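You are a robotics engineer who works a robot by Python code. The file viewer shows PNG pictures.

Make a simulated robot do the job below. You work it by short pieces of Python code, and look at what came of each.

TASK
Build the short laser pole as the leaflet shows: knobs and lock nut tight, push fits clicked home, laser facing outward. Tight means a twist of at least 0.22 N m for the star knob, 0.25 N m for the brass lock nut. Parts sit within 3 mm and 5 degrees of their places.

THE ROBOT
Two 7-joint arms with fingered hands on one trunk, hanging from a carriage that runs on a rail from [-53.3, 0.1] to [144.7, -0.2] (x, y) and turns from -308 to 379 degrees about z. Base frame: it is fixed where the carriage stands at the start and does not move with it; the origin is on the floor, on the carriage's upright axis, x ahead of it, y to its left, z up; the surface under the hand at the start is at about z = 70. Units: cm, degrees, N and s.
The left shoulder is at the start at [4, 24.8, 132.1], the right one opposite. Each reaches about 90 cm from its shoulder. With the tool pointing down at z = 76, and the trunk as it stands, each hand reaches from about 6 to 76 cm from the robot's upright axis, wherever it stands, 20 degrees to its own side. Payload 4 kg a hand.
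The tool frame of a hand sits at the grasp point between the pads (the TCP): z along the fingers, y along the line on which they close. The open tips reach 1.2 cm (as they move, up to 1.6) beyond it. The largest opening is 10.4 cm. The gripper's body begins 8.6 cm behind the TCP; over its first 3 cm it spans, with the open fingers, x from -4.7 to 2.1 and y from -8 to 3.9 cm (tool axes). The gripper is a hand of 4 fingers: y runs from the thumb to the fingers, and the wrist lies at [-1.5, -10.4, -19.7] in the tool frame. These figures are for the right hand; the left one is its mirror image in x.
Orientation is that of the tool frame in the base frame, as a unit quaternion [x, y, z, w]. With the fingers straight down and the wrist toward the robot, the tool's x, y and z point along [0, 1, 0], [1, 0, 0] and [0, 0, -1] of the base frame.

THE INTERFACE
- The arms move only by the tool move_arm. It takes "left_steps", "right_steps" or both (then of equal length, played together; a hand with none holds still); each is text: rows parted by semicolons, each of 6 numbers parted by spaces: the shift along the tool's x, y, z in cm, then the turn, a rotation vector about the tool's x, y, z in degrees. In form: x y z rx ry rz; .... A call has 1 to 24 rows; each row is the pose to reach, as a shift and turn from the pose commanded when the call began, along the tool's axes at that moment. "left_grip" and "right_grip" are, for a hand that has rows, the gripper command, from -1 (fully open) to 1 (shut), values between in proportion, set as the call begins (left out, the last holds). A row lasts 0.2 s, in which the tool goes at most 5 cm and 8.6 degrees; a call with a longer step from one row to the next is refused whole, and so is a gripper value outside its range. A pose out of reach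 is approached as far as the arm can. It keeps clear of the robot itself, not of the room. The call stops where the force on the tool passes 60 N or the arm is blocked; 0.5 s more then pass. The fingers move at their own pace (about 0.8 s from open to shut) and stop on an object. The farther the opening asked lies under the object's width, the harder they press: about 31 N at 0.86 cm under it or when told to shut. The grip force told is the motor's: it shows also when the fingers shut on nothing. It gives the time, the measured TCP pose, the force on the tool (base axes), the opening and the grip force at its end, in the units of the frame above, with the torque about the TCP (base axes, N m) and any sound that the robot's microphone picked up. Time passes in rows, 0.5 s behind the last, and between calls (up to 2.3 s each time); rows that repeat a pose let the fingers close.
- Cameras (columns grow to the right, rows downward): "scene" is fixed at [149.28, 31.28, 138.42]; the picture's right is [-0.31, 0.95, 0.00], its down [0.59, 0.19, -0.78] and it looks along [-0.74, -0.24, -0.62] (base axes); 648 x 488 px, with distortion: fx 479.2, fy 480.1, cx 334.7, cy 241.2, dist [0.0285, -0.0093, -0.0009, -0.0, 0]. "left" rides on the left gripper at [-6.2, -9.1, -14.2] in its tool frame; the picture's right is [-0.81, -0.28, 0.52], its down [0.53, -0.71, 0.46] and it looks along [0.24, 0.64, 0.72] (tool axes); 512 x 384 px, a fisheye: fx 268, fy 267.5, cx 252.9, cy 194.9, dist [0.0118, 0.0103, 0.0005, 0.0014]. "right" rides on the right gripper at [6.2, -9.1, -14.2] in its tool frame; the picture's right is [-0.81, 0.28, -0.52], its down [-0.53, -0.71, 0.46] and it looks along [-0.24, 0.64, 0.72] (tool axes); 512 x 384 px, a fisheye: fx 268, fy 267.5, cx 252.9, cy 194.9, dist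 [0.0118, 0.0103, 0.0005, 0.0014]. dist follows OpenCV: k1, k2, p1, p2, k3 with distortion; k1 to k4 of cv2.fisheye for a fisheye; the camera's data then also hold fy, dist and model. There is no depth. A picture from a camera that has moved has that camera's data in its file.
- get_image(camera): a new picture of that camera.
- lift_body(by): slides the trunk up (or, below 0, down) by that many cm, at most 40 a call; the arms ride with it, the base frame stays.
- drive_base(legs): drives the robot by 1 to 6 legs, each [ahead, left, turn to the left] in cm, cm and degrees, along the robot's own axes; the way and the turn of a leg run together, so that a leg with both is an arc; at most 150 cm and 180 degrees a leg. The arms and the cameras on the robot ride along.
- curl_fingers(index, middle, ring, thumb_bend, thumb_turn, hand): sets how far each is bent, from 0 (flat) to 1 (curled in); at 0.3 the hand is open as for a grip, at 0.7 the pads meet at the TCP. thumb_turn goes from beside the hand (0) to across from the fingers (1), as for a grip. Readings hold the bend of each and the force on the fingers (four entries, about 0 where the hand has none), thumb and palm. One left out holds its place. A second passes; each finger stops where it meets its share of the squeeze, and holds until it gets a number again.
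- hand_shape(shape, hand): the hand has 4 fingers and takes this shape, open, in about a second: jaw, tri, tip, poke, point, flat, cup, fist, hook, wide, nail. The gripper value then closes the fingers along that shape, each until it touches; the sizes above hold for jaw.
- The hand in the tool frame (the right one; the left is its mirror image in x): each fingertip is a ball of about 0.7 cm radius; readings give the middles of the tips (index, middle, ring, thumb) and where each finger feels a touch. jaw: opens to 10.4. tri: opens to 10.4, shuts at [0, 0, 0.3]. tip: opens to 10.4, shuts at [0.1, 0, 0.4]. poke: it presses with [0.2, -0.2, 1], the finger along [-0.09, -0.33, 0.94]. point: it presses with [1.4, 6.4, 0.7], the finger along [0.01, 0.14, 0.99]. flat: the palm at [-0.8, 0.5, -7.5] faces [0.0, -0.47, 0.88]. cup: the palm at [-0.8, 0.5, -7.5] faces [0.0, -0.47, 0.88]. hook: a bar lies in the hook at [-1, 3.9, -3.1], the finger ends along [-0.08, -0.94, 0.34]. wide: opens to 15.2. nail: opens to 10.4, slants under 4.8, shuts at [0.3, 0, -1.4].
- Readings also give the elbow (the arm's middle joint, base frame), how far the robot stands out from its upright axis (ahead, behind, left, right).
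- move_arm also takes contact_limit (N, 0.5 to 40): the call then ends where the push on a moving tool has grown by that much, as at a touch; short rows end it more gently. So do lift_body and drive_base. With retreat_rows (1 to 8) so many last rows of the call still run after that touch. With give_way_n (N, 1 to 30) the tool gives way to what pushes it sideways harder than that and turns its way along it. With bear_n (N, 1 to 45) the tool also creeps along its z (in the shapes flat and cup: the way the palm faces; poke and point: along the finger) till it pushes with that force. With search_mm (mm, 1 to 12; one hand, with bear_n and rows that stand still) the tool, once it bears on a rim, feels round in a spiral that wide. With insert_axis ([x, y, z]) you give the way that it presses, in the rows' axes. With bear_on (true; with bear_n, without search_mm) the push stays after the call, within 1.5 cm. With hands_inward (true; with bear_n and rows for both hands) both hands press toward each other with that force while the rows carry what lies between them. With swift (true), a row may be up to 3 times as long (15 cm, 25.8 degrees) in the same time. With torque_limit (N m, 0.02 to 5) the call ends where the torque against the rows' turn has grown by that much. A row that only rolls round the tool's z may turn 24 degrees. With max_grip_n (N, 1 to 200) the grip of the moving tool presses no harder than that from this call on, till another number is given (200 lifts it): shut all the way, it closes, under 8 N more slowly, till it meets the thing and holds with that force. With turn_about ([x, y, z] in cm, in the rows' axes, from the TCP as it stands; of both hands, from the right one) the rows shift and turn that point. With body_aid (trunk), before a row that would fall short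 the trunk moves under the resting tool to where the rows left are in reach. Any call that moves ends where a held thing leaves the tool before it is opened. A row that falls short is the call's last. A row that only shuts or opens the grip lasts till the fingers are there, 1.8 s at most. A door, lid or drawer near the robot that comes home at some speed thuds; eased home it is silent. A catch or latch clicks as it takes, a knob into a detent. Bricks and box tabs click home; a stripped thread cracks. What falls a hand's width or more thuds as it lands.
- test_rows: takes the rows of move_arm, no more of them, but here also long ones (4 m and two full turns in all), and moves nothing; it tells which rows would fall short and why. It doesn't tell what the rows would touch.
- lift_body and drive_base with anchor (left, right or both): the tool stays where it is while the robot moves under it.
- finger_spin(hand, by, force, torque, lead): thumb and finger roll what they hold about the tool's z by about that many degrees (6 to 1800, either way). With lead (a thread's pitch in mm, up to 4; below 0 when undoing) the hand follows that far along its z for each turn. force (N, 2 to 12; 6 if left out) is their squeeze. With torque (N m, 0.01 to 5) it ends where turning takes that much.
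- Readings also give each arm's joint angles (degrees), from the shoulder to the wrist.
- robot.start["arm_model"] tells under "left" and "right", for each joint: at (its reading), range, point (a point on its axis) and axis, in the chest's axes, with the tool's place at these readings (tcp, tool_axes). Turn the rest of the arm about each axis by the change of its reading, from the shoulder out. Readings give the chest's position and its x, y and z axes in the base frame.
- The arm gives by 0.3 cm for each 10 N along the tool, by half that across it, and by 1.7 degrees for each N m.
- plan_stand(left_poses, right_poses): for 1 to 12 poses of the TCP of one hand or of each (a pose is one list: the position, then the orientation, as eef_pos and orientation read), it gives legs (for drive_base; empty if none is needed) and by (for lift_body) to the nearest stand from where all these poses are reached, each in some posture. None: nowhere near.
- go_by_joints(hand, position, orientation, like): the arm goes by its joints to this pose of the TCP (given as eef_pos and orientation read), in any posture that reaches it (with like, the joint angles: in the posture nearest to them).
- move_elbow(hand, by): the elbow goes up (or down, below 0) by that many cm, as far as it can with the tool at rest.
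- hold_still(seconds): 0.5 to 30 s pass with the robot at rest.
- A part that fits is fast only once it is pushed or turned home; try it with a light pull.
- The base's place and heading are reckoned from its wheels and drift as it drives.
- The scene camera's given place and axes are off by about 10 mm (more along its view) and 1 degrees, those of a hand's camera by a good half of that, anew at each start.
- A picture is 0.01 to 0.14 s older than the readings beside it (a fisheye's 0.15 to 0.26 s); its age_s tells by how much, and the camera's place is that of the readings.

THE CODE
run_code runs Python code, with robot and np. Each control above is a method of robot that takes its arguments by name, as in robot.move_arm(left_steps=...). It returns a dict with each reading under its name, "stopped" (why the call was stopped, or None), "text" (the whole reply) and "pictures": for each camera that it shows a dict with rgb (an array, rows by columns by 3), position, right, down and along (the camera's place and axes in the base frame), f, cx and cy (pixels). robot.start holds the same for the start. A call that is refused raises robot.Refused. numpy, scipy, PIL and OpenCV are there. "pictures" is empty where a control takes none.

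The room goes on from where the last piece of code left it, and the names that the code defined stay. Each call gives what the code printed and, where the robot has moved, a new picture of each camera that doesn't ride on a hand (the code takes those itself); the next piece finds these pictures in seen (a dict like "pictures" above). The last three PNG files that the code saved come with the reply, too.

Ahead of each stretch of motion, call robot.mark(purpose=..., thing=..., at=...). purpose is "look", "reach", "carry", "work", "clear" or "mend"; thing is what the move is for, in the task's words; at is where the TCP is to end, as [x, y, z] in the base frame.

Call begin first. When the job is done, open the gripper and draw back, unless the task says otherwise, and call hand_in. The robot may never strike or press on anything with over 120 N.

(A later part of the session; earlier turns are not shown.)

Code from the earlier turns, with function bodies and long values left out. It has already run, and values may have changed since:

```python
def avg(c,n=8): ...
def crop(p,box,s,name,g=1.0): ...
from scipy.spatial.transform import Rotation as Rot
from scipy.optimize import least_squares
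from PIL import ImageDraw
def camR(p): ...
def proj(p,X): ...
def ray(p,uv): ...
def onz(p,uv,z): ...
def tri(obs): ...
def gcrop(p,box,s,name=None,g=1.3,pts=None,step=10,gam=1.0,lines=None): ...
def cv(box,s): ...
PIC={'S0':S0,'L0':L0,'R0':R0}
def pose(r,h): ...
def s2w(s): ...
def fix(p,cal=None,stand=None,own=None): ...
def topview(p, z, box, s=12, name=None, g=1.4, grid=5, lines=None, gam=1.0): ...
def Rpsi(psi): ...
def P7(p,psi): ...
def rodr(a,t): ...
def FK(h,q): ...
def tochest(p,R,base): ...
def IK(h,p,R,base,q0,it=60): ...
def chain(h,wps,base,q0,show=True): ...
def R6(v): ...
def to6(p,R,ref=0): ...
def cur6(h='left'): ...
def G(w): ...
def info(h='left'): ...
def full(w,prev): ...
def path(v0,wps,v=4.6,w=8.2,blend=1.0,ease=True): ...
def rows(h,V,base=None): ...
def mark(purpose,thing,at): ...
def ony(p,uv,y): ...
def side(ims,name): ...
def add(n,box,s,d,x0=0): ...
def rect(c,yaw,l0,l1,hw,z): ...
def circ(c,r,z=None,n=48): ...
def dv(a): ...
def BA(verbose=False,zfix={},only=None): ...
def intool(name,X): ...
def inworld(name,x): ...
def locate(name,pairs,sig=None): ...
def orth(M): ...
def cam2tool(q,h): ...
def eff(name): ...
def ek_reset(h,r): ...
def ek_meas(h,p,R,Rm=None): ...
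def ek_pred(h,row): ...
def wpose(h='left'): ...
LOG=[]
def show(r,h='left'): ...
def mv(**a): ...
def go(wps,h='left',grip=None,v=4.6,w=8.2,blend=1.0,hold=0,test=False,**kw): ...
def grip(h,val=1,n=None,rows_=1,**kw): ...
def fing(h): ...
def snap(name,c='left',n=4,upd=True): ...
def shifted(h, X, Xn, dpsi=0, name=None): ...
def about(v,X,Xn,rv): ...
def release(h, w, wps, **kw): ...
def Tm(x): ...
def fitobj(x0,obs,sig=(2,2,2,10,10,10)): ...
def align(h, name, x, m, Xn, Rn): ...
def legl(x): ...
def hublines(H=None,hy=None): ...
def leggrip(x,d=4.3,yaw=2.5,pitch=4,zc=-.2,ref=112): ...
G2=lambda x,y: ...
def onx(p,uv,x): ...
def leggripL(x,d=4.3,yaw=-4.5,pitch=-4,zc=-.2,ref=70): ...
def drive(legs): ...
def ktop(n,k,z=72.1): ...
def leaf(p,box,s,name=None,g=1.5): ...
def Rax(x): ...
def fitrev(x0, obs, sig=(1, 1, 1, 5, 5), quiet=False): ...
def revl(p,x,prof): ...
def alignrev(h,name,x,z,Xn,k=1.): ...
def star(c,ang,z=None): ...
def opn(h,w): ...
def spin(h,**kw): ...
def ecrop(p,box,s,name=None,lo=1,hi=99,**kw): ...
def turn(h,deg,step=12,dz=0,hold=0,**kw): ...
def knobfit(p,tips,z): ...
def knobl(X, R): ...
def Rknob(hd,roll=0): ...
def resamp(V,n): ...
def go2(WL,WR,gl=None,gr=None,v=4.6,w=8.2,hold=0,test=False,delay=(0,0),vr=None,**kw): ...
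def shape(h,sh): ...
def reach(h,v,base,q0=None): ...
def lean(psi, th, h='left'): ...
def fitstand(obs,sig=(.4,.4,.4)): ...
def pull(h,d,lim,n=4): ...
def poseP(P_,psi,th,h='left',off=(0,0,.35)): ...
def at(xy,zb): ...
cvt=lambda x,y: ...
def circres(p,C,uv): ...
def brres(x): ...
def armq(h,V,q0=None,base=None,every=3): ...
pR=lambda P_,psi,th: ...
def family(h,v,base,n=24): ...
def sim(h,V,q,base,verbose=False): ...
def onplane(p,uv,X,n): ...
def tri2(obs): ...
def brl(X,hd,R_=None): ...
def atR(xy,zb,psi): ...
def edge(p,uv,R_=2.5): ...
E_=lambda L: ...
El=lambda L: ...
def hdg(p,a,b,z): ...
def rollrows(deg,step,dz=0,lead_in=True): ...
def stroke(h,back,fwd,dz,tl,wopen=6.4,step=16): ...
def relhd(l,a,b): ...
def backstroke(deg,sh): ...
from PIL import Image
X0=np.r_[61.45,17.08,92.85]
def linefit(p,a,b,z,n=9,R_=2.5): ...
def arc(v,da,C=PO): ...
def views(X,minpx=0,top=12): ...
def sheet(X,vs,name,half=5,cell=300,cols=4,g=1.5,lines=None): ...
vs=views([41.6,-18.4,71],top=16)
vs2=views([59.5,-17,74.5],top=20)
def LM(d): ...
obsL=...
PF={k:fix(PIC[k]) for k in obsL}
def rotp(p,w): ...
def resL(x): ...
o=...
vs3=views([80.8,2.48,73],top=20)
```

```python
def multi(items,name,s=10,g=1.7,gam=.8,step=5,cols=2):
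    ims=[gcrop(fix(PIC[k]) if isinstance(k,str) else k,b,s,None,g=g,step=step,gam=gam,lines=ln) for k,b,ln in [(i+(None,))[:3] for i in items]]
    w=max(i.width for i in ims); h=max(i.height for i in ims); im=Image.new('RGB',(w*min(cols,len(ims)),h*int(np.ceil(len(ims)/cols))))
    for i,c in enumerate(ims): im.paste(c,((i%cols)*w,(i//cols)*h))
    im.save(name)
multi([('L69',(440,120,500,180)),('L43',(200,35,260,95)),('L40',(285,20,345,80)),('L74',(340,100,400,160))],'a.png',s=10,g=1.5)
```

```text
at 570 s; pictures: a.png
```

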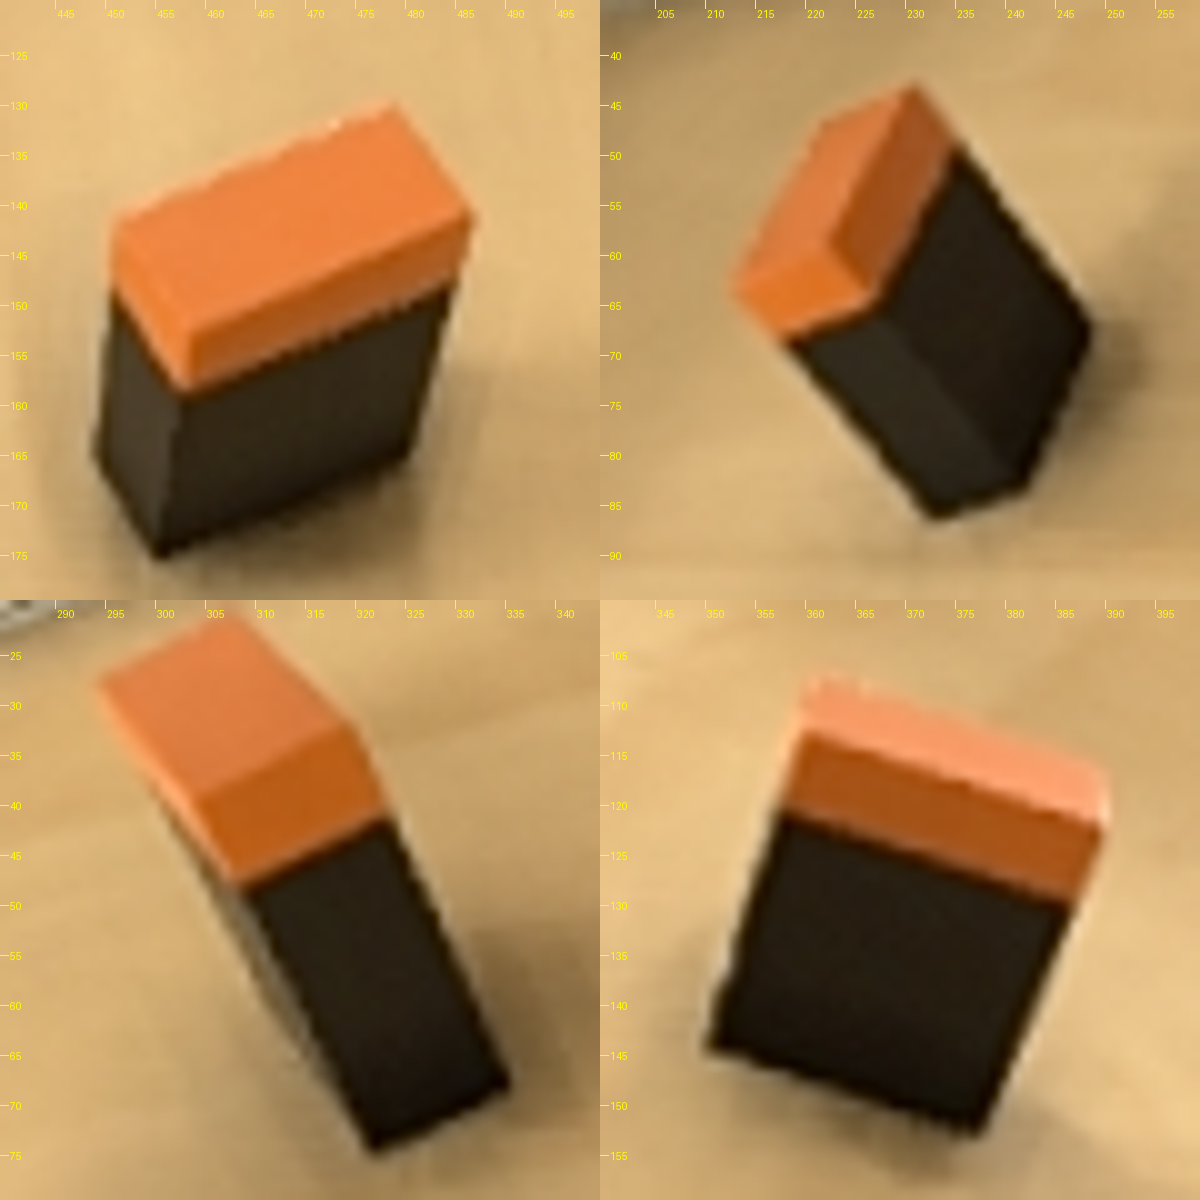

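```python
def BM(d):
    a,b,h,h1=d; M={}
    for n,(sx,sy) in dict(NW=(1,1),NE=(1,-1),SW=(-1,1),SE=(-1,-1)).items():
        M['t'+n]=[sx*a,sy*b,h]; M['m'+n]=[sx*a,sy*b,h1]; M['b'+n]=[sx*a,sy*b,0]
    return M
obsB={'L69':dict(tNE=(450.8,141.2),tNW=(458.2,152.7),tSW=(487.2,140.7),tSE=(479.2,129.3),mNW=(457.8,159.0),mNE=(450.6,147.7),mSW=(485.4,147.2),bNW=(455.3,175.9),bNE=(448.7,165.5),bSW=(480.4,165.4)),
'L43':dict(tNE=(212.5,63.2),tNW=(222.6,59.4),tSW=(231.2,42.5),tSE=(221.5,46.7),mNW=(226.9,65.2),mNE=(217.4,68.9),mSW=(235.3,48.4),bNE=(232.7,86.8),bNW=(242.3,83.5),bSW=(249.1,67.0)),
'L40':dict(tNE=(304.3,39.5),tNW=(319.7,31.5),tSE=(293.6,27.7),mNE=(308.5,48.7),mNW=(323.7,40.6),bNE=(321.7,75.5),bNW=(336.0,68.2)),
'L74':dict(tNW=(359.8,111.7),tSW=(390.3,122.1),tSE=(390.3,116.7),tNE=(360.5,106.7),mNW=(357.4,120.0),mSW=(387.1,130.3),bNW=(349.6,144.5),bSW=(377.9,153.3))}
PF={k:fix(PIC[k]) for k in obsB}
def resB(x):
    M=BM(x[4:8]); R=Rot.from_euler('z',x[3],degrees=True); out=[[(x[2]-70)/.05]]
    for i,(k,o) in enumerate(obsB.items()):
        w=x[8+3*i:11+3*i]; p=rotp(PF[k],w); out.append(w/.4)
        out.append((proj(p,x[:3]+R.apply([M[n] for n in o]))-np.array(list(o.values()))).ravel()/.4)
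    return np.concatenate(out)
o=least_squares(resB,np.r_[80.8,2.5,70,105,2.1,1,5.2,4,np.zeros(12)],loss='soft_l1',diff_step=1e-5,x_scale='jac')
print(o.x[:4],o.x[4:8],o.x[8:]); print(np.sqrt(np.diag(np.linalg.inv(o.jac.T@o.jac)))[:8]); print(np.abs(o.fun*.4).max())
xB=o.x[:4].copy(); dB=o.x[4:8].copy()
Ld=lambda X,r=2.75,t=1.3:[circ(np.r_[X[:2],X[2]],r),circ(np.r_[X[:2],X[2]+t],r),circ(np.r_[X[:2],X[2]+t+.45],.3)]
XD=np.array([41.6,-18.4,70.0])
multi([(k,(int(u)-25,max(0,int(v)-22),int(u)+25,max(0,int(v)-22)+44),[proj(fix(PIC[k]),q) for q in Ld(XD)]) for k in('L53','L57','l_e','l_a') for u,v in [proj(fix(PIC[k]),XD[None]+[0,0,1])[0]]],'a.png',s=12,g=1.3,gam=1)
```

```text
[ 80.92   2.39  70.01 116.91] [2.11 0.93 5.17 3.94] [-0.02  0.05  0.18  0.14  0.07 -0.08  0.16  0.08 -0.04 -0.2   0.06 -0.15]
[0.16 0.14 0.05 0.46 0.02 0.01 0.03 0.03]
0.7252444685695991
at 570 s; pictures: a.png
```

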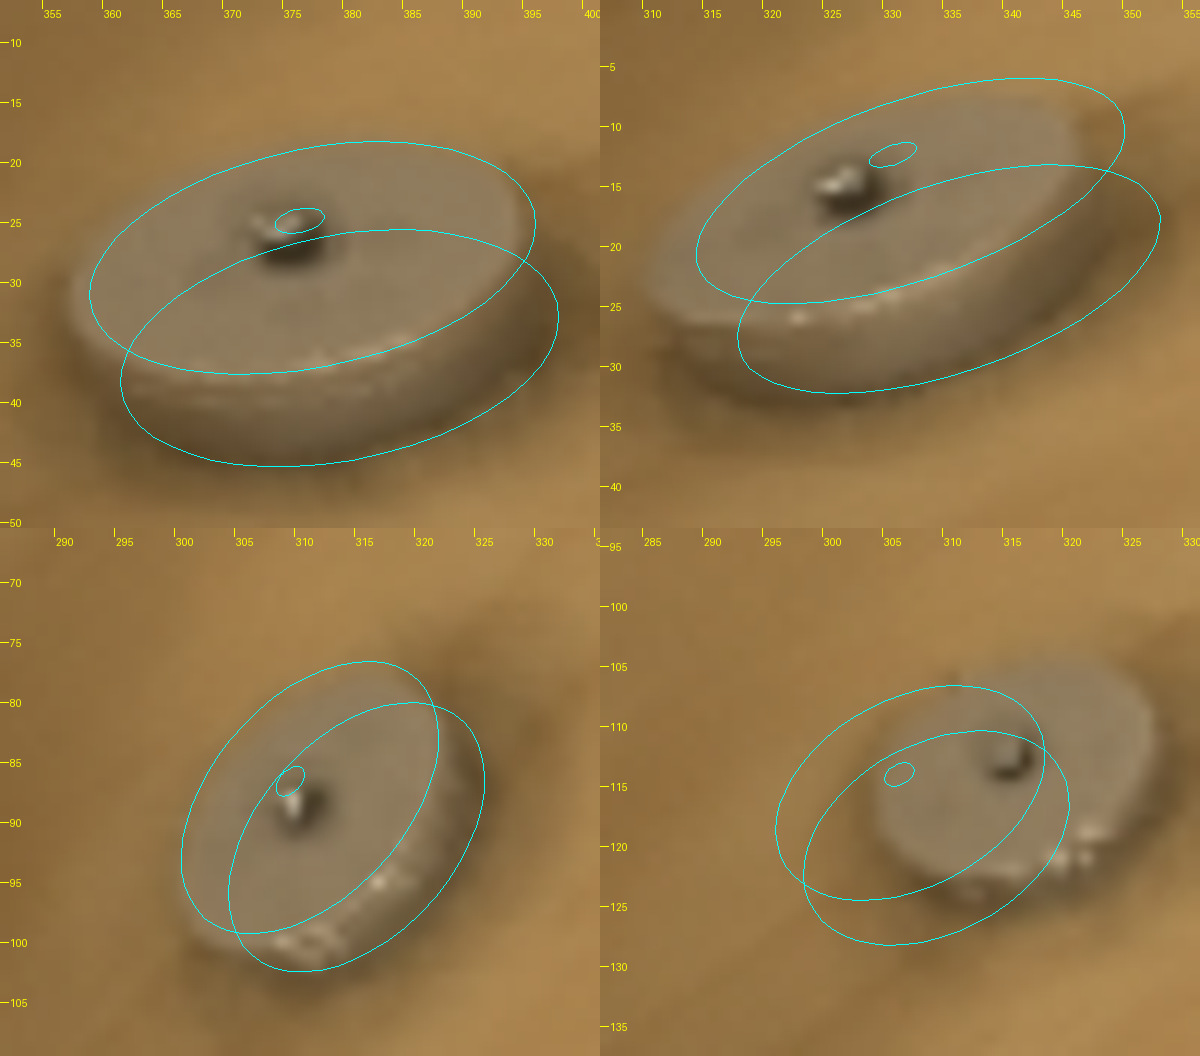

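```python
XD=np.array([41.8,-18.3,70.0])
WL=[[50.5,17.8,97.2,-94,-1,-14],[46,8,96,-90,0,-6],[42,-15,82,-80,0,0],[41.8,-18.3,76,-80,0,0]]
WR=[[61.6,17.2,104.2,126,0,0],[70,11,104,122,0,0],[80.9,2.4,88,116.9,0,0],[80.9,2.4,81,116.9,0,0]]
go2(WL,WR,test=True)
armq('left',path(cur6('left'),WL+[[41.8,-18.3,71.5,-80,0,0]]),every=2); armq('right',path(cur6('right'),WR+[[80.9,2.4,74.7,116.9,0,0]]),every=2)
```

```text
12 rows: every row is in reach
[ 51.  17.  96. -94.  -1. -15.] q [  54.   50. -114.  112.   89.  -60. -132.] err 0.0 el [ 20.  23. 136.]
[ 47.  10.  96. -91.  -0.  -8.] q [  40.   59. -107.  121.   72.  -65. -119.] err 0.0 el [ 17.  16. 136.]
[ 45.   3.  93. -88.  -0.  -5.] q [  23.   61. -102.  120.   59.  -61. -114.] err 0.0 el [ 16.  12. 134.]
[ 44.  -5.  88. -85.   0.  -3.] q [   9.   59.  -98.  112.   49.  -54. -111.] err 0.0 el [ 17.   7. 132.]
[ 43. -12.  84. -81.   0.  -1.] q [  -3.   54.  -95.  101.   42.  -46. -108.] err 0.0 el [ 19.   4. 129.]
[ 42. -17.  78. -80.   0.  -0.] q [  -9.   45.  -94.   83.   42.  -37. -111.] err 0.0 el [ 22.   1. 126.]
[ 42. -18.  72. -80.   0.   0.] q [  -9.   34.  -95.   63.   53.  -31. -123.] err 0.0 el [ 27.   0. 123.]
[ 62.  17. 100. 127.   0.  -0.] q [-20.  19. -63. 119. -28. -60.  30.] err 0.0 el [101.  -6. 121.]
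[ 67.  13. 104. 124.   0.  -0.] q [-24.  30. -66. 132. -33. -65.  37.] err 0.0 el [106.  -8. 123.]
[ 73.   9. 100. 121.   0.   0.] q [-27.  43. -69. 130. -42. -58.  55.] err 0.0 el [113.  -7. 127.]
[ 77.   5.  93. 119.   0.   0.] q [-26.  48. -73. 119. -53. -51.  75.] err 0.0 el [115.  -7. 129.]
[ 81.   3.  86. 117.   0.   0.] q [-24.  46. -75. 103. -63. -46.  92.] err 0.0 el [114.  -6. 128.]
[ 81.   2.  77. 117.   0.   0.] q [-20.  35. -76.  80. -73. -40. 107.] err 0.0 el [109.  -5. 124.]
[ 81.   2.  75. 117.   0.   0.] q [-18.  32. -77.  74. -76. -39. 111.] err 0.0 el [108.  -5. 123.]
at 570 s; pictures: scene
```

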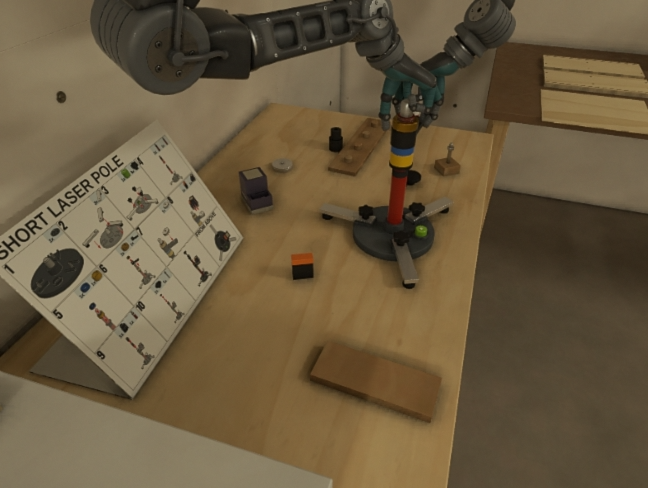

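```python
mark('clear','bracket',cur6('left'))
opn('left',7.6)
mark('reach','grey disc',[41.8,-18.3,76])
r=go2(WL,WR,hold=2)
l=snap('l_f','left',3); rr=snap('r_f','right',3); s=snap('s_f','scene',2)
def boxl(M,keys_sets,x):
    R=Rot.from_euler('z',x[3],degrees=True) if len(x)==4 else Tm(x)
    return [x[:3]+R.apply([M[k] for k in ks]) for ks in keys_sets]
BE=[['tNW','tNE','tSE','tSW','tNW'],['bNW','bNE','bSE','bSW','bNW'],['tNW','bNW'],['tNE','bNE'],['tSW','bSW'],['tSE','bSE']]
LE=[['TBL','TFL','TFR','TBR','TBL'],['RBL','SL','SR','RBR','RBL'],['IBL','IFL','IFR','IBR','IBL'],['GBL','GFL','GFR','GBR','GBL'],['TFL','GFL'],['TFR','GFR'],['TBL','SL'],['TBR','SR'],['RBL','GBL'],['RBR','GBR']]
def around(p,X,hp,hv=None):
    u,v=proj(p,np.array([X],float))[0]; hv=hv or hp; return (int(u)-hp,int(v)-hv,int(u)+hp,int(v)+hv)
gcrop(l,around(l,XD+[0,0,1],50),10,'a.png',g=1.4,lines=[proj(l,q) for q in Ld(XD)],step=5)
gcrop(rr,around(rr,xB[:3]+[0,0,3],50),8,'b.png',g=1.4,lines=[proj(rr,q) for q in boxl(BM(dB),BE,xB)],step=5)
gcrop(l,(0,0,512,384),2,'c.png',g=1.4,step=0)
```

```text
t 571.0 stop: None | est [ 52.33  17.82  93.88 -94.33  -1.48 -17.82] meas [ 52.4   17.86  93.8  -94.27  -1.58 -17.79] F [-0.04, 0.52, 0.0] T [0.0, -0.02, 0.01] w 7.78 gf 0.0
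t 573.8 stop: None | est [ 41.73 -18.34  76.03 -80.06  -0.05  -0.  ] meas [ 41.62 -18.48  76.02 -80.11  -0.09  -0.24] F [-0.17, 0.22, -0.81] T [0.0, 0.01, 0.01] w 7.78 gf 0.1
t 573.8 stop: None | est [ 80.75   2.28  80.91 116.75  -0.09   0.19] meas [ 80.65   2.19  80.83 116.84  -0.28   0.17] F [-0.15, -0.16, -0.01] T [-0.01, 0.01, 0.04] w 6.64 gf 0.0
at 574 s; pictures: scene, a.png, b.png, c.png
```

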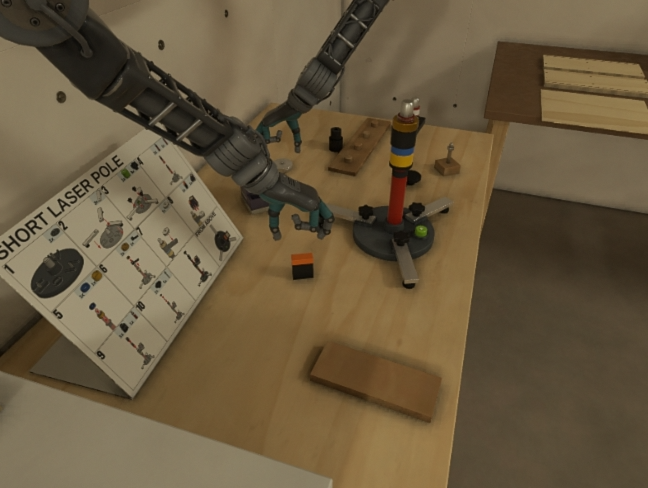

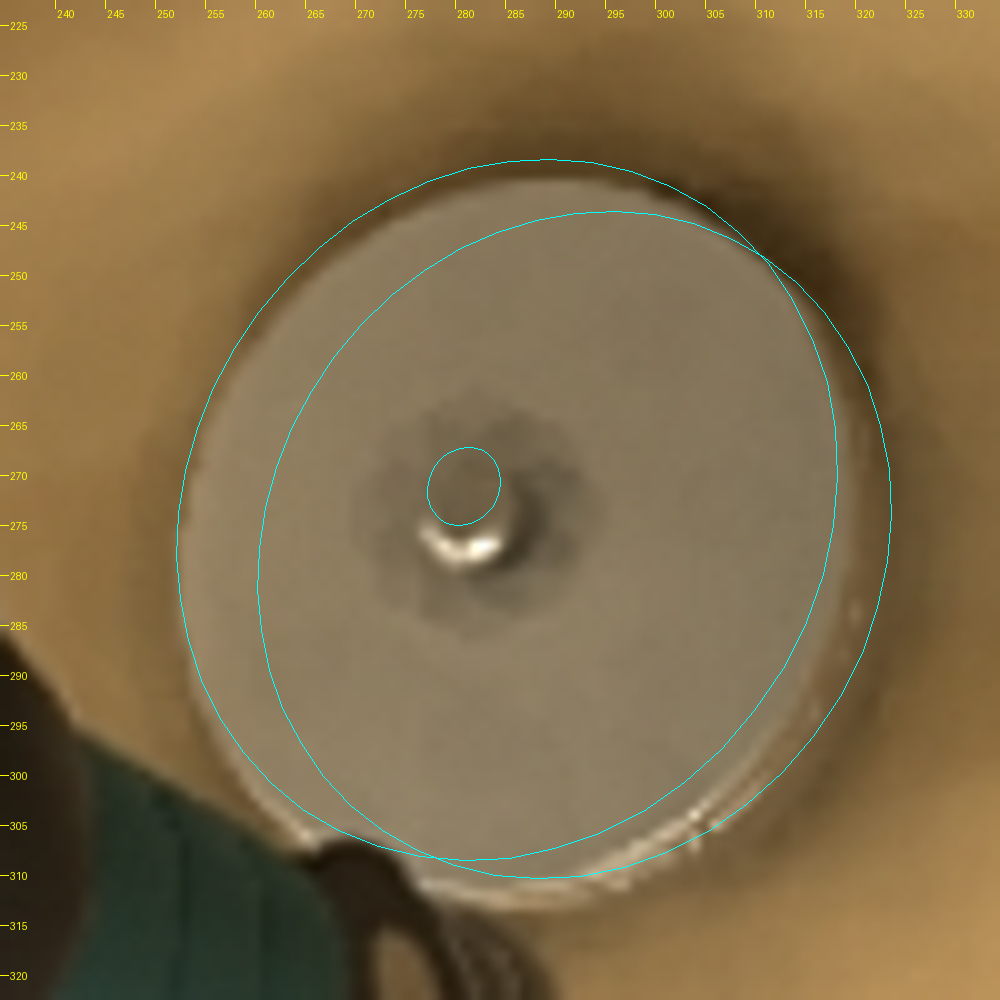

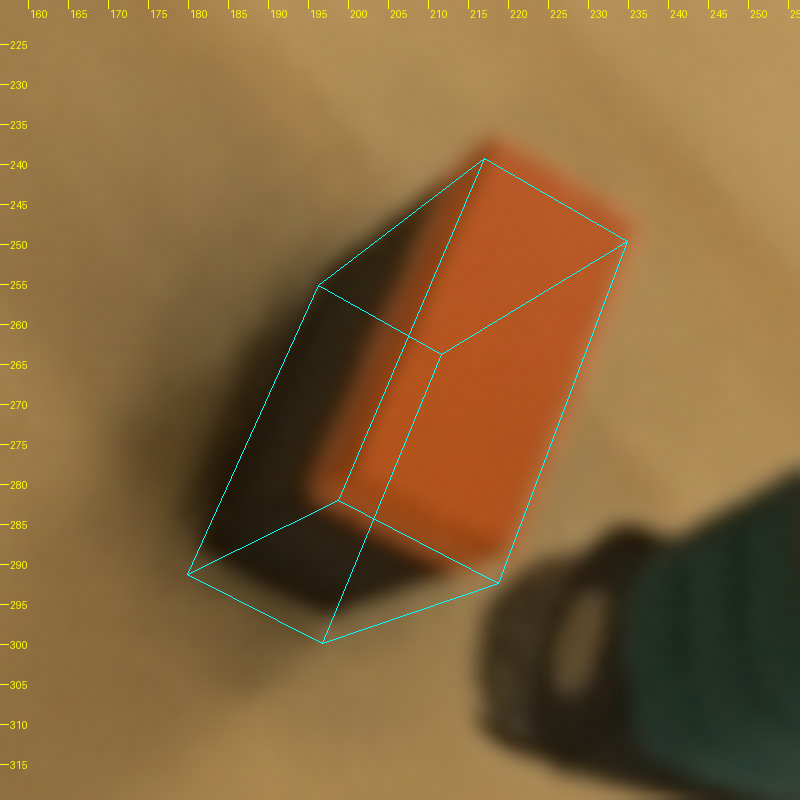

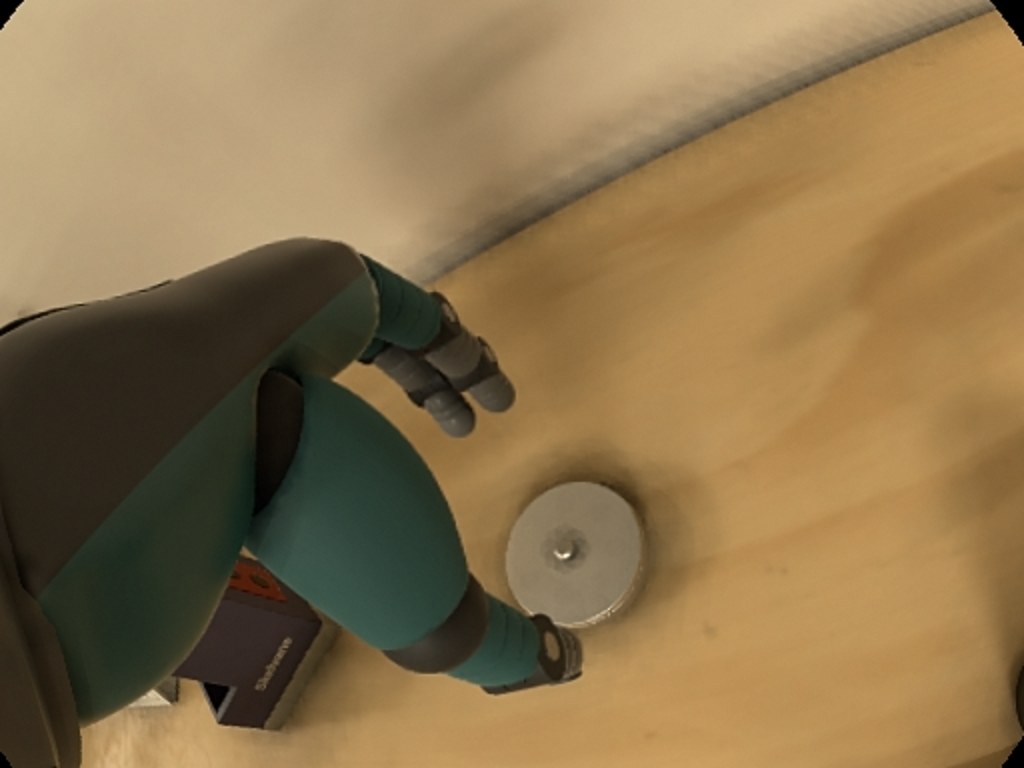

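```python
def rimfit(p,X,r,z,angs,R_=4):
    U=proj(p,np.array([np.r_[X[:2]+r*dv(a)[:2],z] for a in angs])); U=np.array([edge(p,u,R_) for u in U]); Q=onz(p,U,z)[:,:2]
    o=least_squares(lambda x:np.linalg.norm(Q-x[:2],axis=1)-x[2],np.r_[X[:2],r],loss='soft_l1',f_scale=.03)
    return o.x,o.fun,U
x,f,U=rimfit(l,XD+[0,.2,0],2.75,71.25,np.arange(170,440,12),3); print(x,f.round(2)); print(l['position'])
for z in(71.55,71.65,71.75,71.85): print(z,onz(l,np.array([[281.0,273.8]]),z))
XD=np.r_[x[:2],70]
gcrop(l,around(l,XD+[0,0,1],50),10,'a.png',g=1.4,lines=[proj(l,q) for q in Ld(XD,x[2],1.25)],step=5,pts=U)
[ (r['t'],r['left_eef_pos'],r['left_ft_force'],r['left_fingertips'],r['left_shape']) for r in LOG if r['left_eef_pos'][2]<71.7][-12:]
for r in [r for r in LOG if r['left_eef_pos'][2]<71.6][-14:]: print(r['t'],r['left_eef_pos'],r['left_ft_force'],r['left_grip_width'],r['left_fingertips'],r['left_shape'])
```

```text
[ 41.79 -18.08   2.8 ] [-0.02 -0.    0.04  0.02 -0.02 -0.01 -0.   -0.    0.01  0.   -0.   -0.   -0.    0.02 -0.02 -0.   -0.01  0.01  0.02  0.03 -0.1  -0.12  0.04]
[ 34.54 -11.56  89.24]
71.55 [ 41.91 -18.17  71.55]
71.65 [ 41.87 -18.13  71.65]
71.75 [ 41.83 -18.09  71.75]
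71.85 [ 41.79 -18.06  71.85]
451.4 [39.85, 28.06, 71.22] [-0.3, -0.5, 1.5] 5.84 [[0.0, 3.55, 0.36], [0.88, -0.48, -4.68], [2.49, -0.71, -5.46], [-0.11, -3.82, 0.3]] tip
452.1 [39.83, 28.07, 71.24] [0.5, 0.0, 3.2] 4.95 [[-0.04, 2.89, 0.4], [0.88, -0.48, -4.68], [2.49, -0.71, -5.46], [-0.12, -3.28, 0.37]] tip
452.9 [39.55, 27.7, 71.35] [0.5, -0.7, 0.7] 5.5 [[0.01, 3.38, 0.33], [0.88, -0.48, -4.68], [2.49, -0.71, -5.46], [0.02, -3.56, 0.26]] tip
454.4 [39.56, 27.72, 71.35] [0.5, -0.3, 0.4] 3.96 [[0.0, 2.58, 0.43], [0.92, -0.41, -5.31], [2.42, -0.72, -6.08], [-0.04, -2.76, 0.27]] tip
474.1 [10.84, 25.83, 71.45] [0.7, -1.0, -0.1] 6.23 [[-0.84, 3.83, 0.43], [0.94, 3.77, 0.42], [2.5, -0.71, -5.65], [0.06, -3.88, 0.32]] tri
475.4 [10.85, 25.8, 71.44] [0.1, -0.6, -1.2] 4.18 [[-0.91, 2.59, 0.38], [0.98, 2.79, 0.49], [2.53, -0.71, -5.77], [0.0, -2.98, 0.3]] tri
at 574 s; pictures: a.png
```

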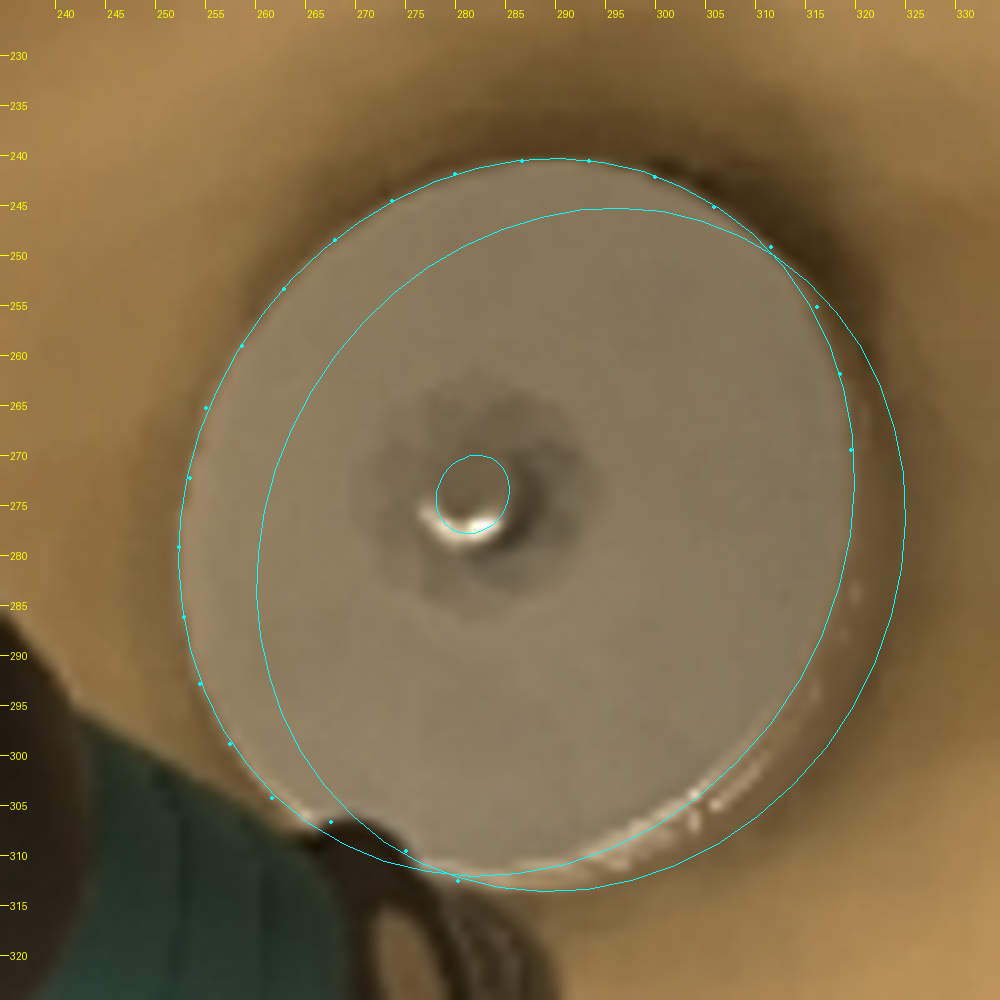

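```python
vD=np.r_[XD[:2],71.33,-80,0,0]; mark('reach','grey disc',vD)
r=go([np.r_[XD[:2],73.5,-80,0,0],vD],'left',grip=G(6.9),v=2.2,hold=1); fing('left')
if abs(r['left_ft_force'][2])<4: grip('left',1,10)
l=snap('l_g','left',3)
gcrop(l,around(l,XD+[0,0,1],65),8,'a.png',g=1.4,lines=[proj(l,q) for q in Ld(XD,2.8,1.25)],step=5)
```

```text
t 575.2 stop: None | est [ 41.8  -18.06  71.31 -80.01   0.04   0.04] meas [ 41.84 -17.98  71.28 -80.11   0.2    0.36] F [0.4, 0.3, -0.2] T [-0.02, -0.01, 0.05] w 6.97 gf 0.1
   tips [[-0.93, 4.08, 0.41], [0.84, 4.23, 0.34], [2.53, -0.59, -5.48], [-0.06, -4.16, 0.27]] ff [0.0, 0.1, 0.1, 0.0, 0.0, 0.0] touch None
t 576.5 stop: None | est [ 41.8  -18.03  71.3  -80.02   0.07   0.07] meas [ 41.81 -17.94  71.27 -80.11   0.2    0.36] F [-0.1, -0.01, -0.08] T [-0.01, 0.01, -0.04] w 4.98 gf 9.7
   tips [[-0.78, 3.1, 0.43], [0.96, 3.1, 0.46], [2.5, -0.66, -5.79], [0.04, -3.42, 0.23]] ff [3.8, 3.9, 0.0, 0.1, 7.4, 0.0] touch [[-0.75, 2.54, 0.3], [0.83, 2.51, 0.3], None, [-0.12, -2.83, 0.3]]
at 576 s; pictures: scene, a.png
```

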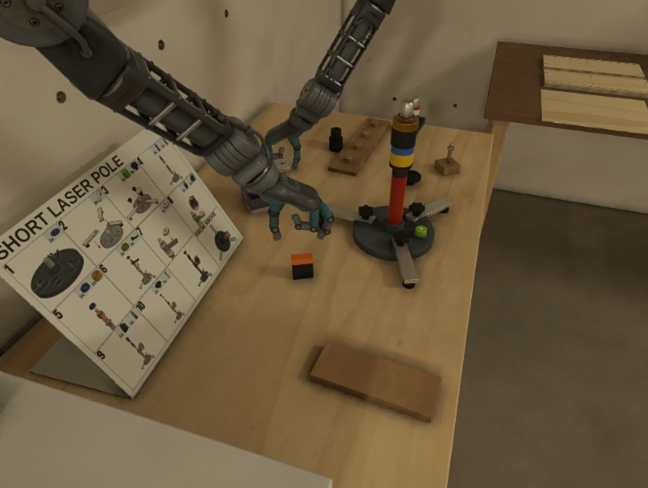

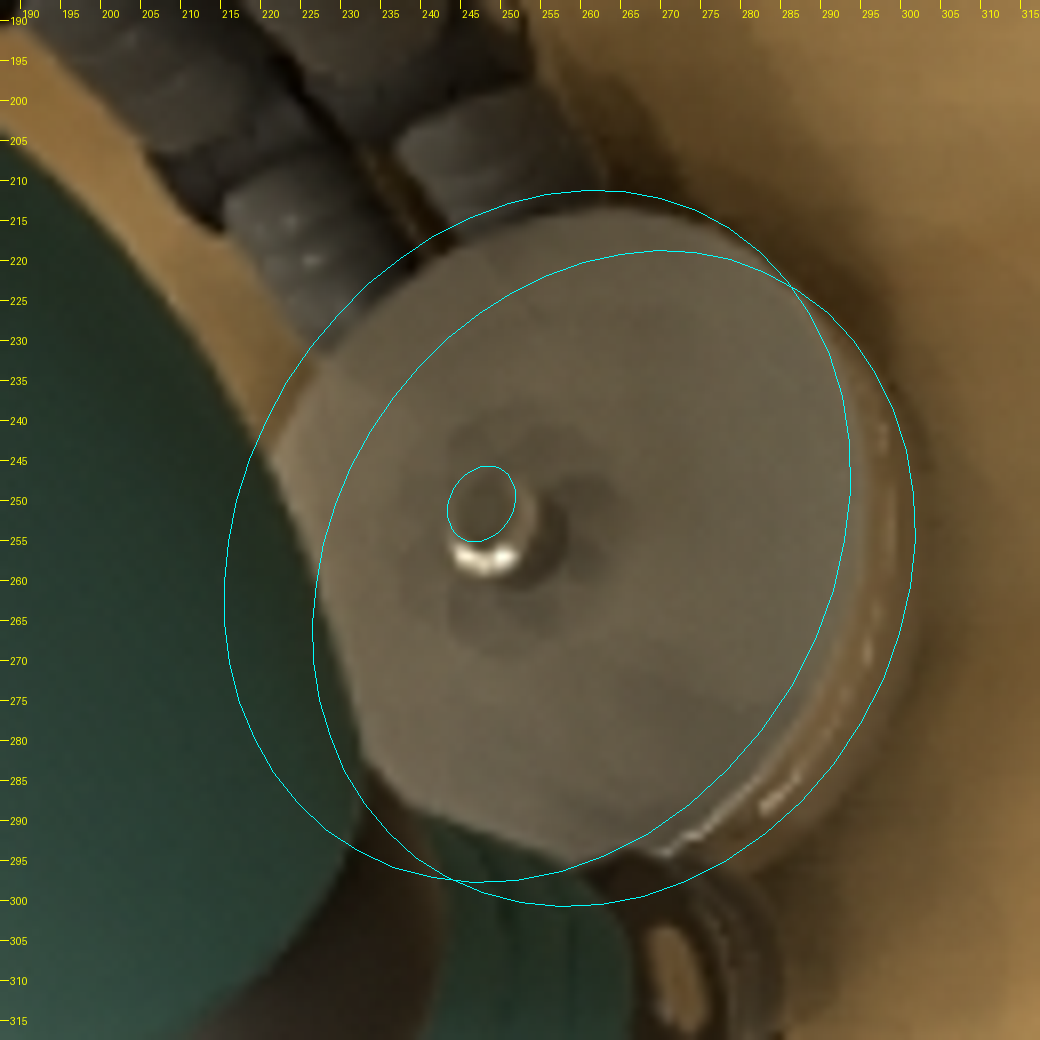

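```python
PB=np.r_[np.array([61.45,17.08])+8.23*dv(173.8)[:2],94.92]; print(PB)
mark('carry','grey disc',np.r_[PB[:2],95.5])
c=cur6('left')
W=[c+[0,0,3,0,0,0],[43,-11,88,-84,0,0],[50.5,9,102,-93,0,0],[PB[0],PB[1]-.15,103.6,-96,0,0]]
go(W,'left',test=True)
r=go([c+[0,0,.8,0,0,0]]+W,'left',hold=3); fing('left')
l=snap('l_h','left',3); s=snap('s_h','scene',2)
gcrop(l,(190,190,370,360),6,'a.png',g=1.5,lines=[proj(l,q) for q in brl(X0,173.8)],step=10)
```

```text
[53.27 17.97 94.92]
13 rows: every row is in reach
t 579.8 stop: None | est [ 53.36  17.9  103.54 -96.03  -0.08   0.06] meas [ 53.5   18.06 103.52 -95.94  -0.11   0.01] F [-0.08, 0.23, -0.83] T [-0.03, 0.01, -0.02] w 4.85 gf 9.8
   tips [[-0.82, 3.02, 0.46], [0.87, 2.99, 0.43], [2.5, -0.58, -6.49], [0.04, -3.42, 0.23]] ff [4.6, 4.8, 0.1, 0.0, 9.5, 0.0] touch [[-0.79, 2.56, 0.24], [0.77, 2.54, 0.34], None, [-0.06, -2.91, 0.27]]
at 580 s; pictures: scene, a.png
```

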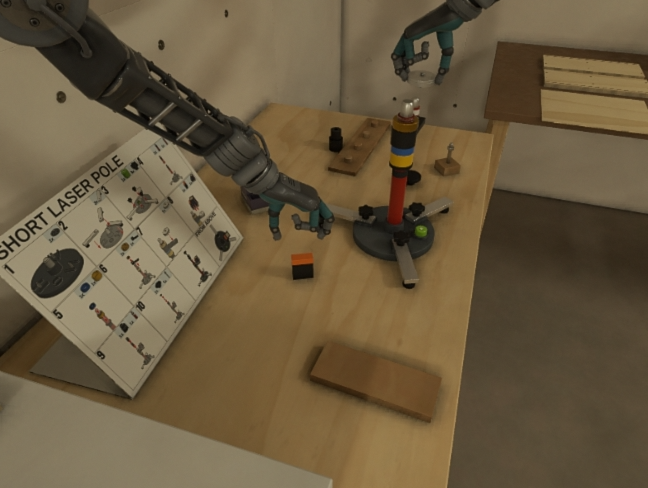

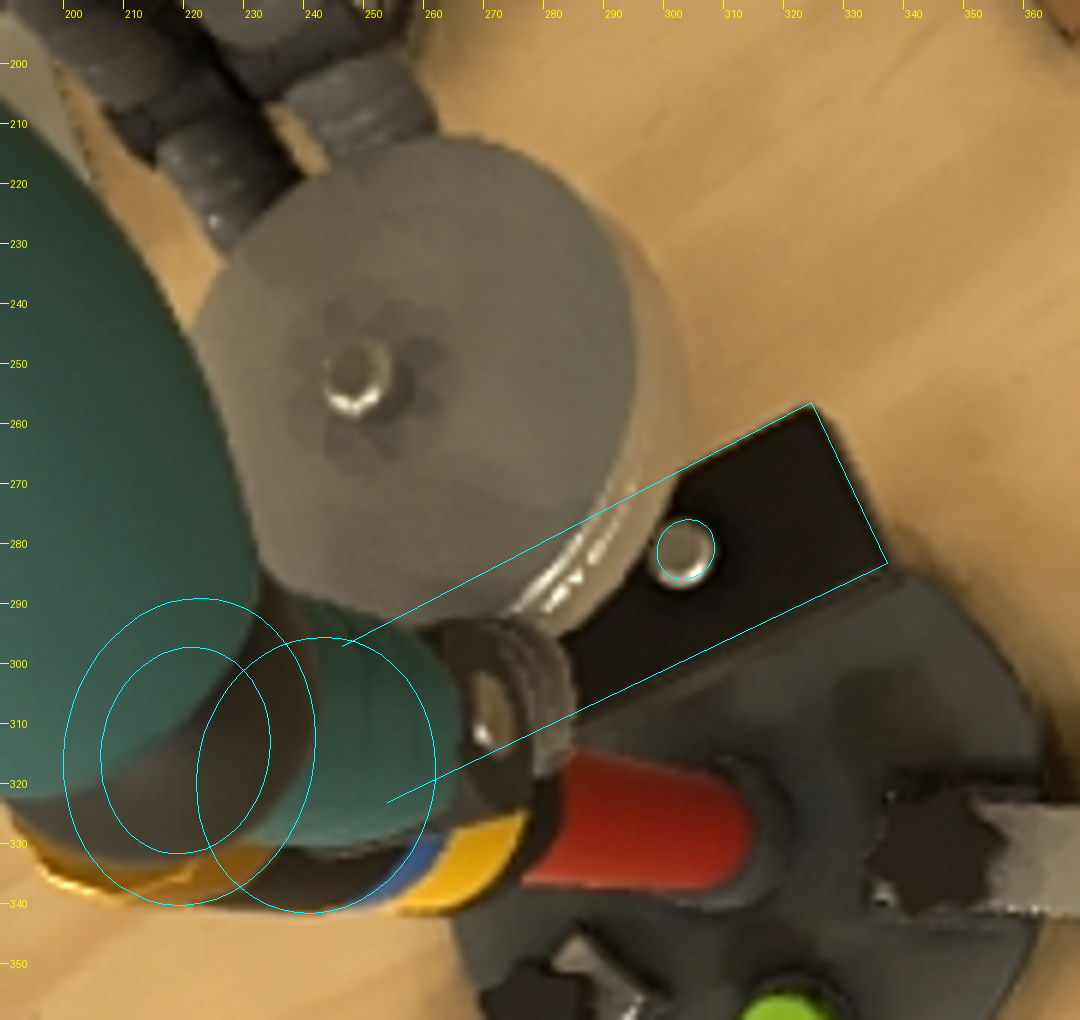

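```python
lg=fix(PIC['l_g'])
x,f,U=rimfit(lg,XD+[0,.15,0],2.8,71.22,[255,265,275,285,295,305,315,325],3); print('far rim',x,f.round(2))
pg,Rg=eff('l_g'); print('tool',pg, np.degrees(Rg.as_rotvec()))
Xp=onz(lg,np.array([[248.7,252.4]]),71.78); print('pin top on table',Xp,'in tool',Rg.inv().apply(Xp-pg))
multi([('l_g',(230,235,270,275)),('l_h',(230,235,270,275)),('l_h',(283,262,323,302)),('l_e',(210,242,250,282))],'a.png',s=14,g=1.6,gam=1)
ph,Rh=eff('l_h'); print('tool now',ph,to6(ph,Rh,-96),cur6('left'))
for z in(94.8,94.92,95.05): print(z,onz(l,np.array([[303.0,281.6]]),z),onz(fix(PIC['l_e']),np.array([[230.0,262.0]]),z))
```

```text
far rim [ 41.8  -17.82   2.86] [ 0.01 -0.01  0.   -0.03  0.06  0.01 -0.09  0.01]
tool [ 41.78 -18.01  71.31] [-179.22  -15.64    0.17]
pin top on table [ 41.69 -17.89  71.78] in tool [-0.06 -0.13 -0.47]
tool now [ 53.34  17.97 103.53] [ 53.34  17.97 103.53 -95.99  -0.12   0.05] [ 53.34  17.97 103.53 -95.99  -0.12   0.05]
94.8 [53.38 17.92 94.8 ] [53.41 17.83 94.8 ]
94.92 [53.35 17.97 94.92] [53.29 17.93 94.92]
95.05 [53.32 18.02 95.05] [53.15 18.05 95.05]
at 580 s; pictures: a.png
```

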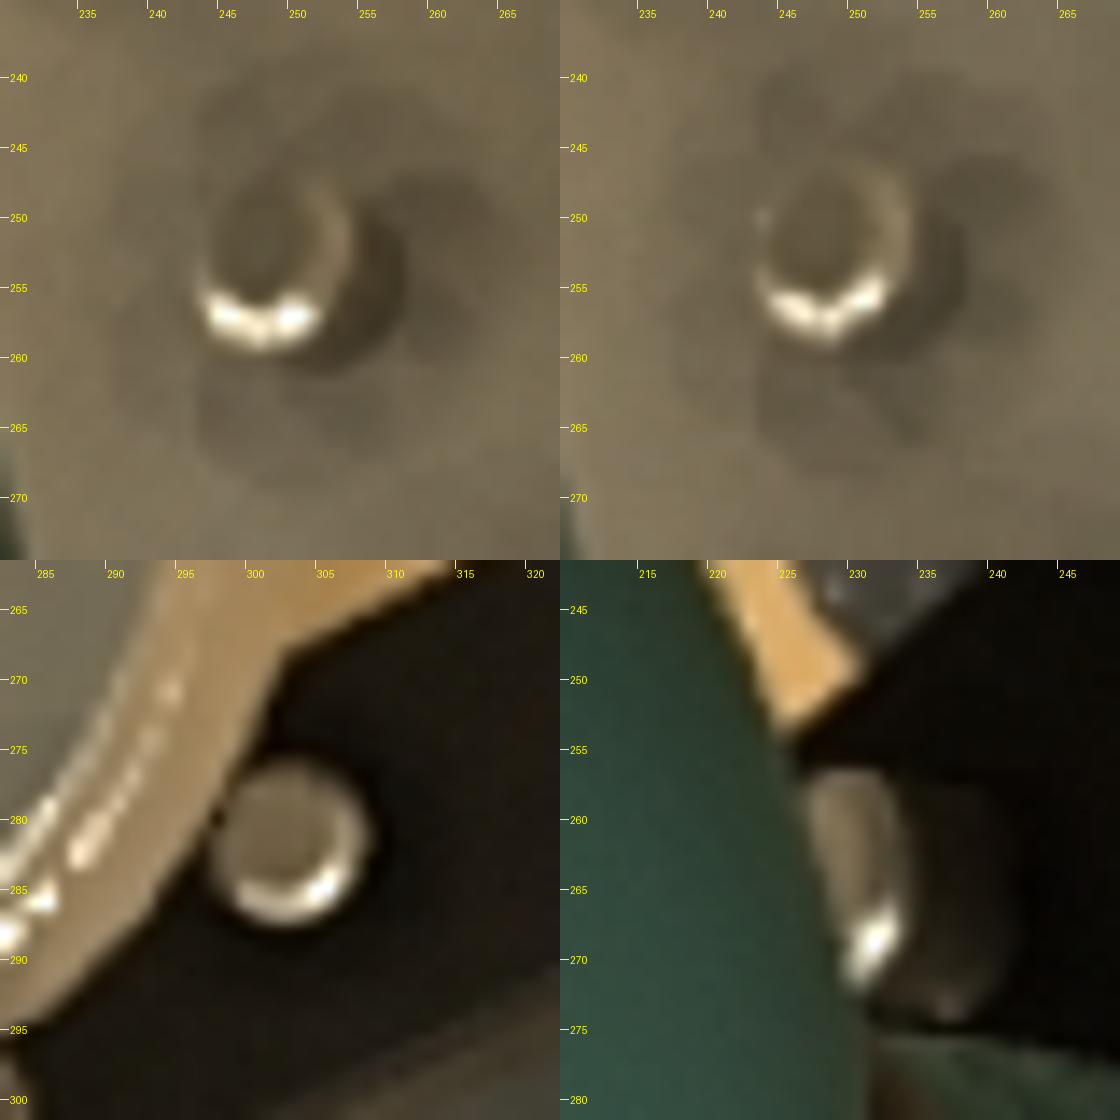

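```python
lf=fix(PIC['l_f'])
for z in(71.8,71.85,71.9): print(z,onz(lf,np.array([[280.5,273.3]]),z))
Xp=onz(lg,np.array([[247.9,251.7]]),71.85); offD=Rg.inv().apply(Xp-pg); print(offD)
offD=offD+[0,.03,0]
PB=onz(l,np.array([[302.6,281.0]]),94.95); print(PB)
c=cur6('left'); R=R6([0,0,0,-96,0,0]); t=np.r_[PB[:2]-R.apply(offD)[:2],96.8,-96,0,0]; print(t)
mark('carry','grey disc',np.r_[t[:2],95.5])
r=go([np.r_[t[:2],100,t[3:]],t],'left',v=3,hold=1)
mark('work','grey disc',np.r_[t[:2],95.5])
V=[np.r_[t[:2],z,t[3:]] for z in(96.4,96.1,95.8,95.5,95.2,95.2)]
r=mv(left_steps=rows('left',V),contact_limit=12); show(r,'left'); fing('left')
l=snap('l_i','left',3)
gcrop(l,(190,190,370,360),6,'a.png',g=1.5,lines=[proj(l,q) for q in brl(X0,173.8)+Ld(np.r_[PB[:2],94.17],2.8,1.25)],step=10)
```

```text
71.8 [ 41.84 -18.13  71.8 ]
71.85 [ 41.82 -18.11  71.85]
71.9 [ 41.8  -18.09  71.9 ]
[-0.06 -0.1  -0.54]
[53.35 17.91 94.95]
[ 53.4   17.84  96.8  -96.     0.     0.  ]
t 581.0 stop: None | est [ 53.35  17.8   96.82 -95.98  -0.     0.01] meas [ 53.2   17.66  96.85 -95.94  -0.11   0.12] F [0.0, 0.5, -0.3] T [-0.03, -0.02, -0.01] w 4.85 gf 9.9
t 582.3 stop: None | est [ 53.42  17.77  95.24 -96.01   0.01  -0.01] meas [ 53.48  17.54  95.38 -95.94   0.     0.  ] F [0.8, 0.3, 7.0] T [0.02, -0.01, 0.02] w 4.64 gf 10.3
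   tips [[-0.82, 3.02, 0.46], [0.92, 2.79, 0.29], [2.5, -0.58, -6.49], [0.12, -3.25, 0.3]] ff [4.5, 4.1, 0.0, 0.0, 8.5, 0.0] touch [[-0.77, 2.48, 0.2], [0.65, 2.28, 0.22], None, [-0.12, -2.72, 0.36]]
at 582 s; pictures: scene, a.png
```

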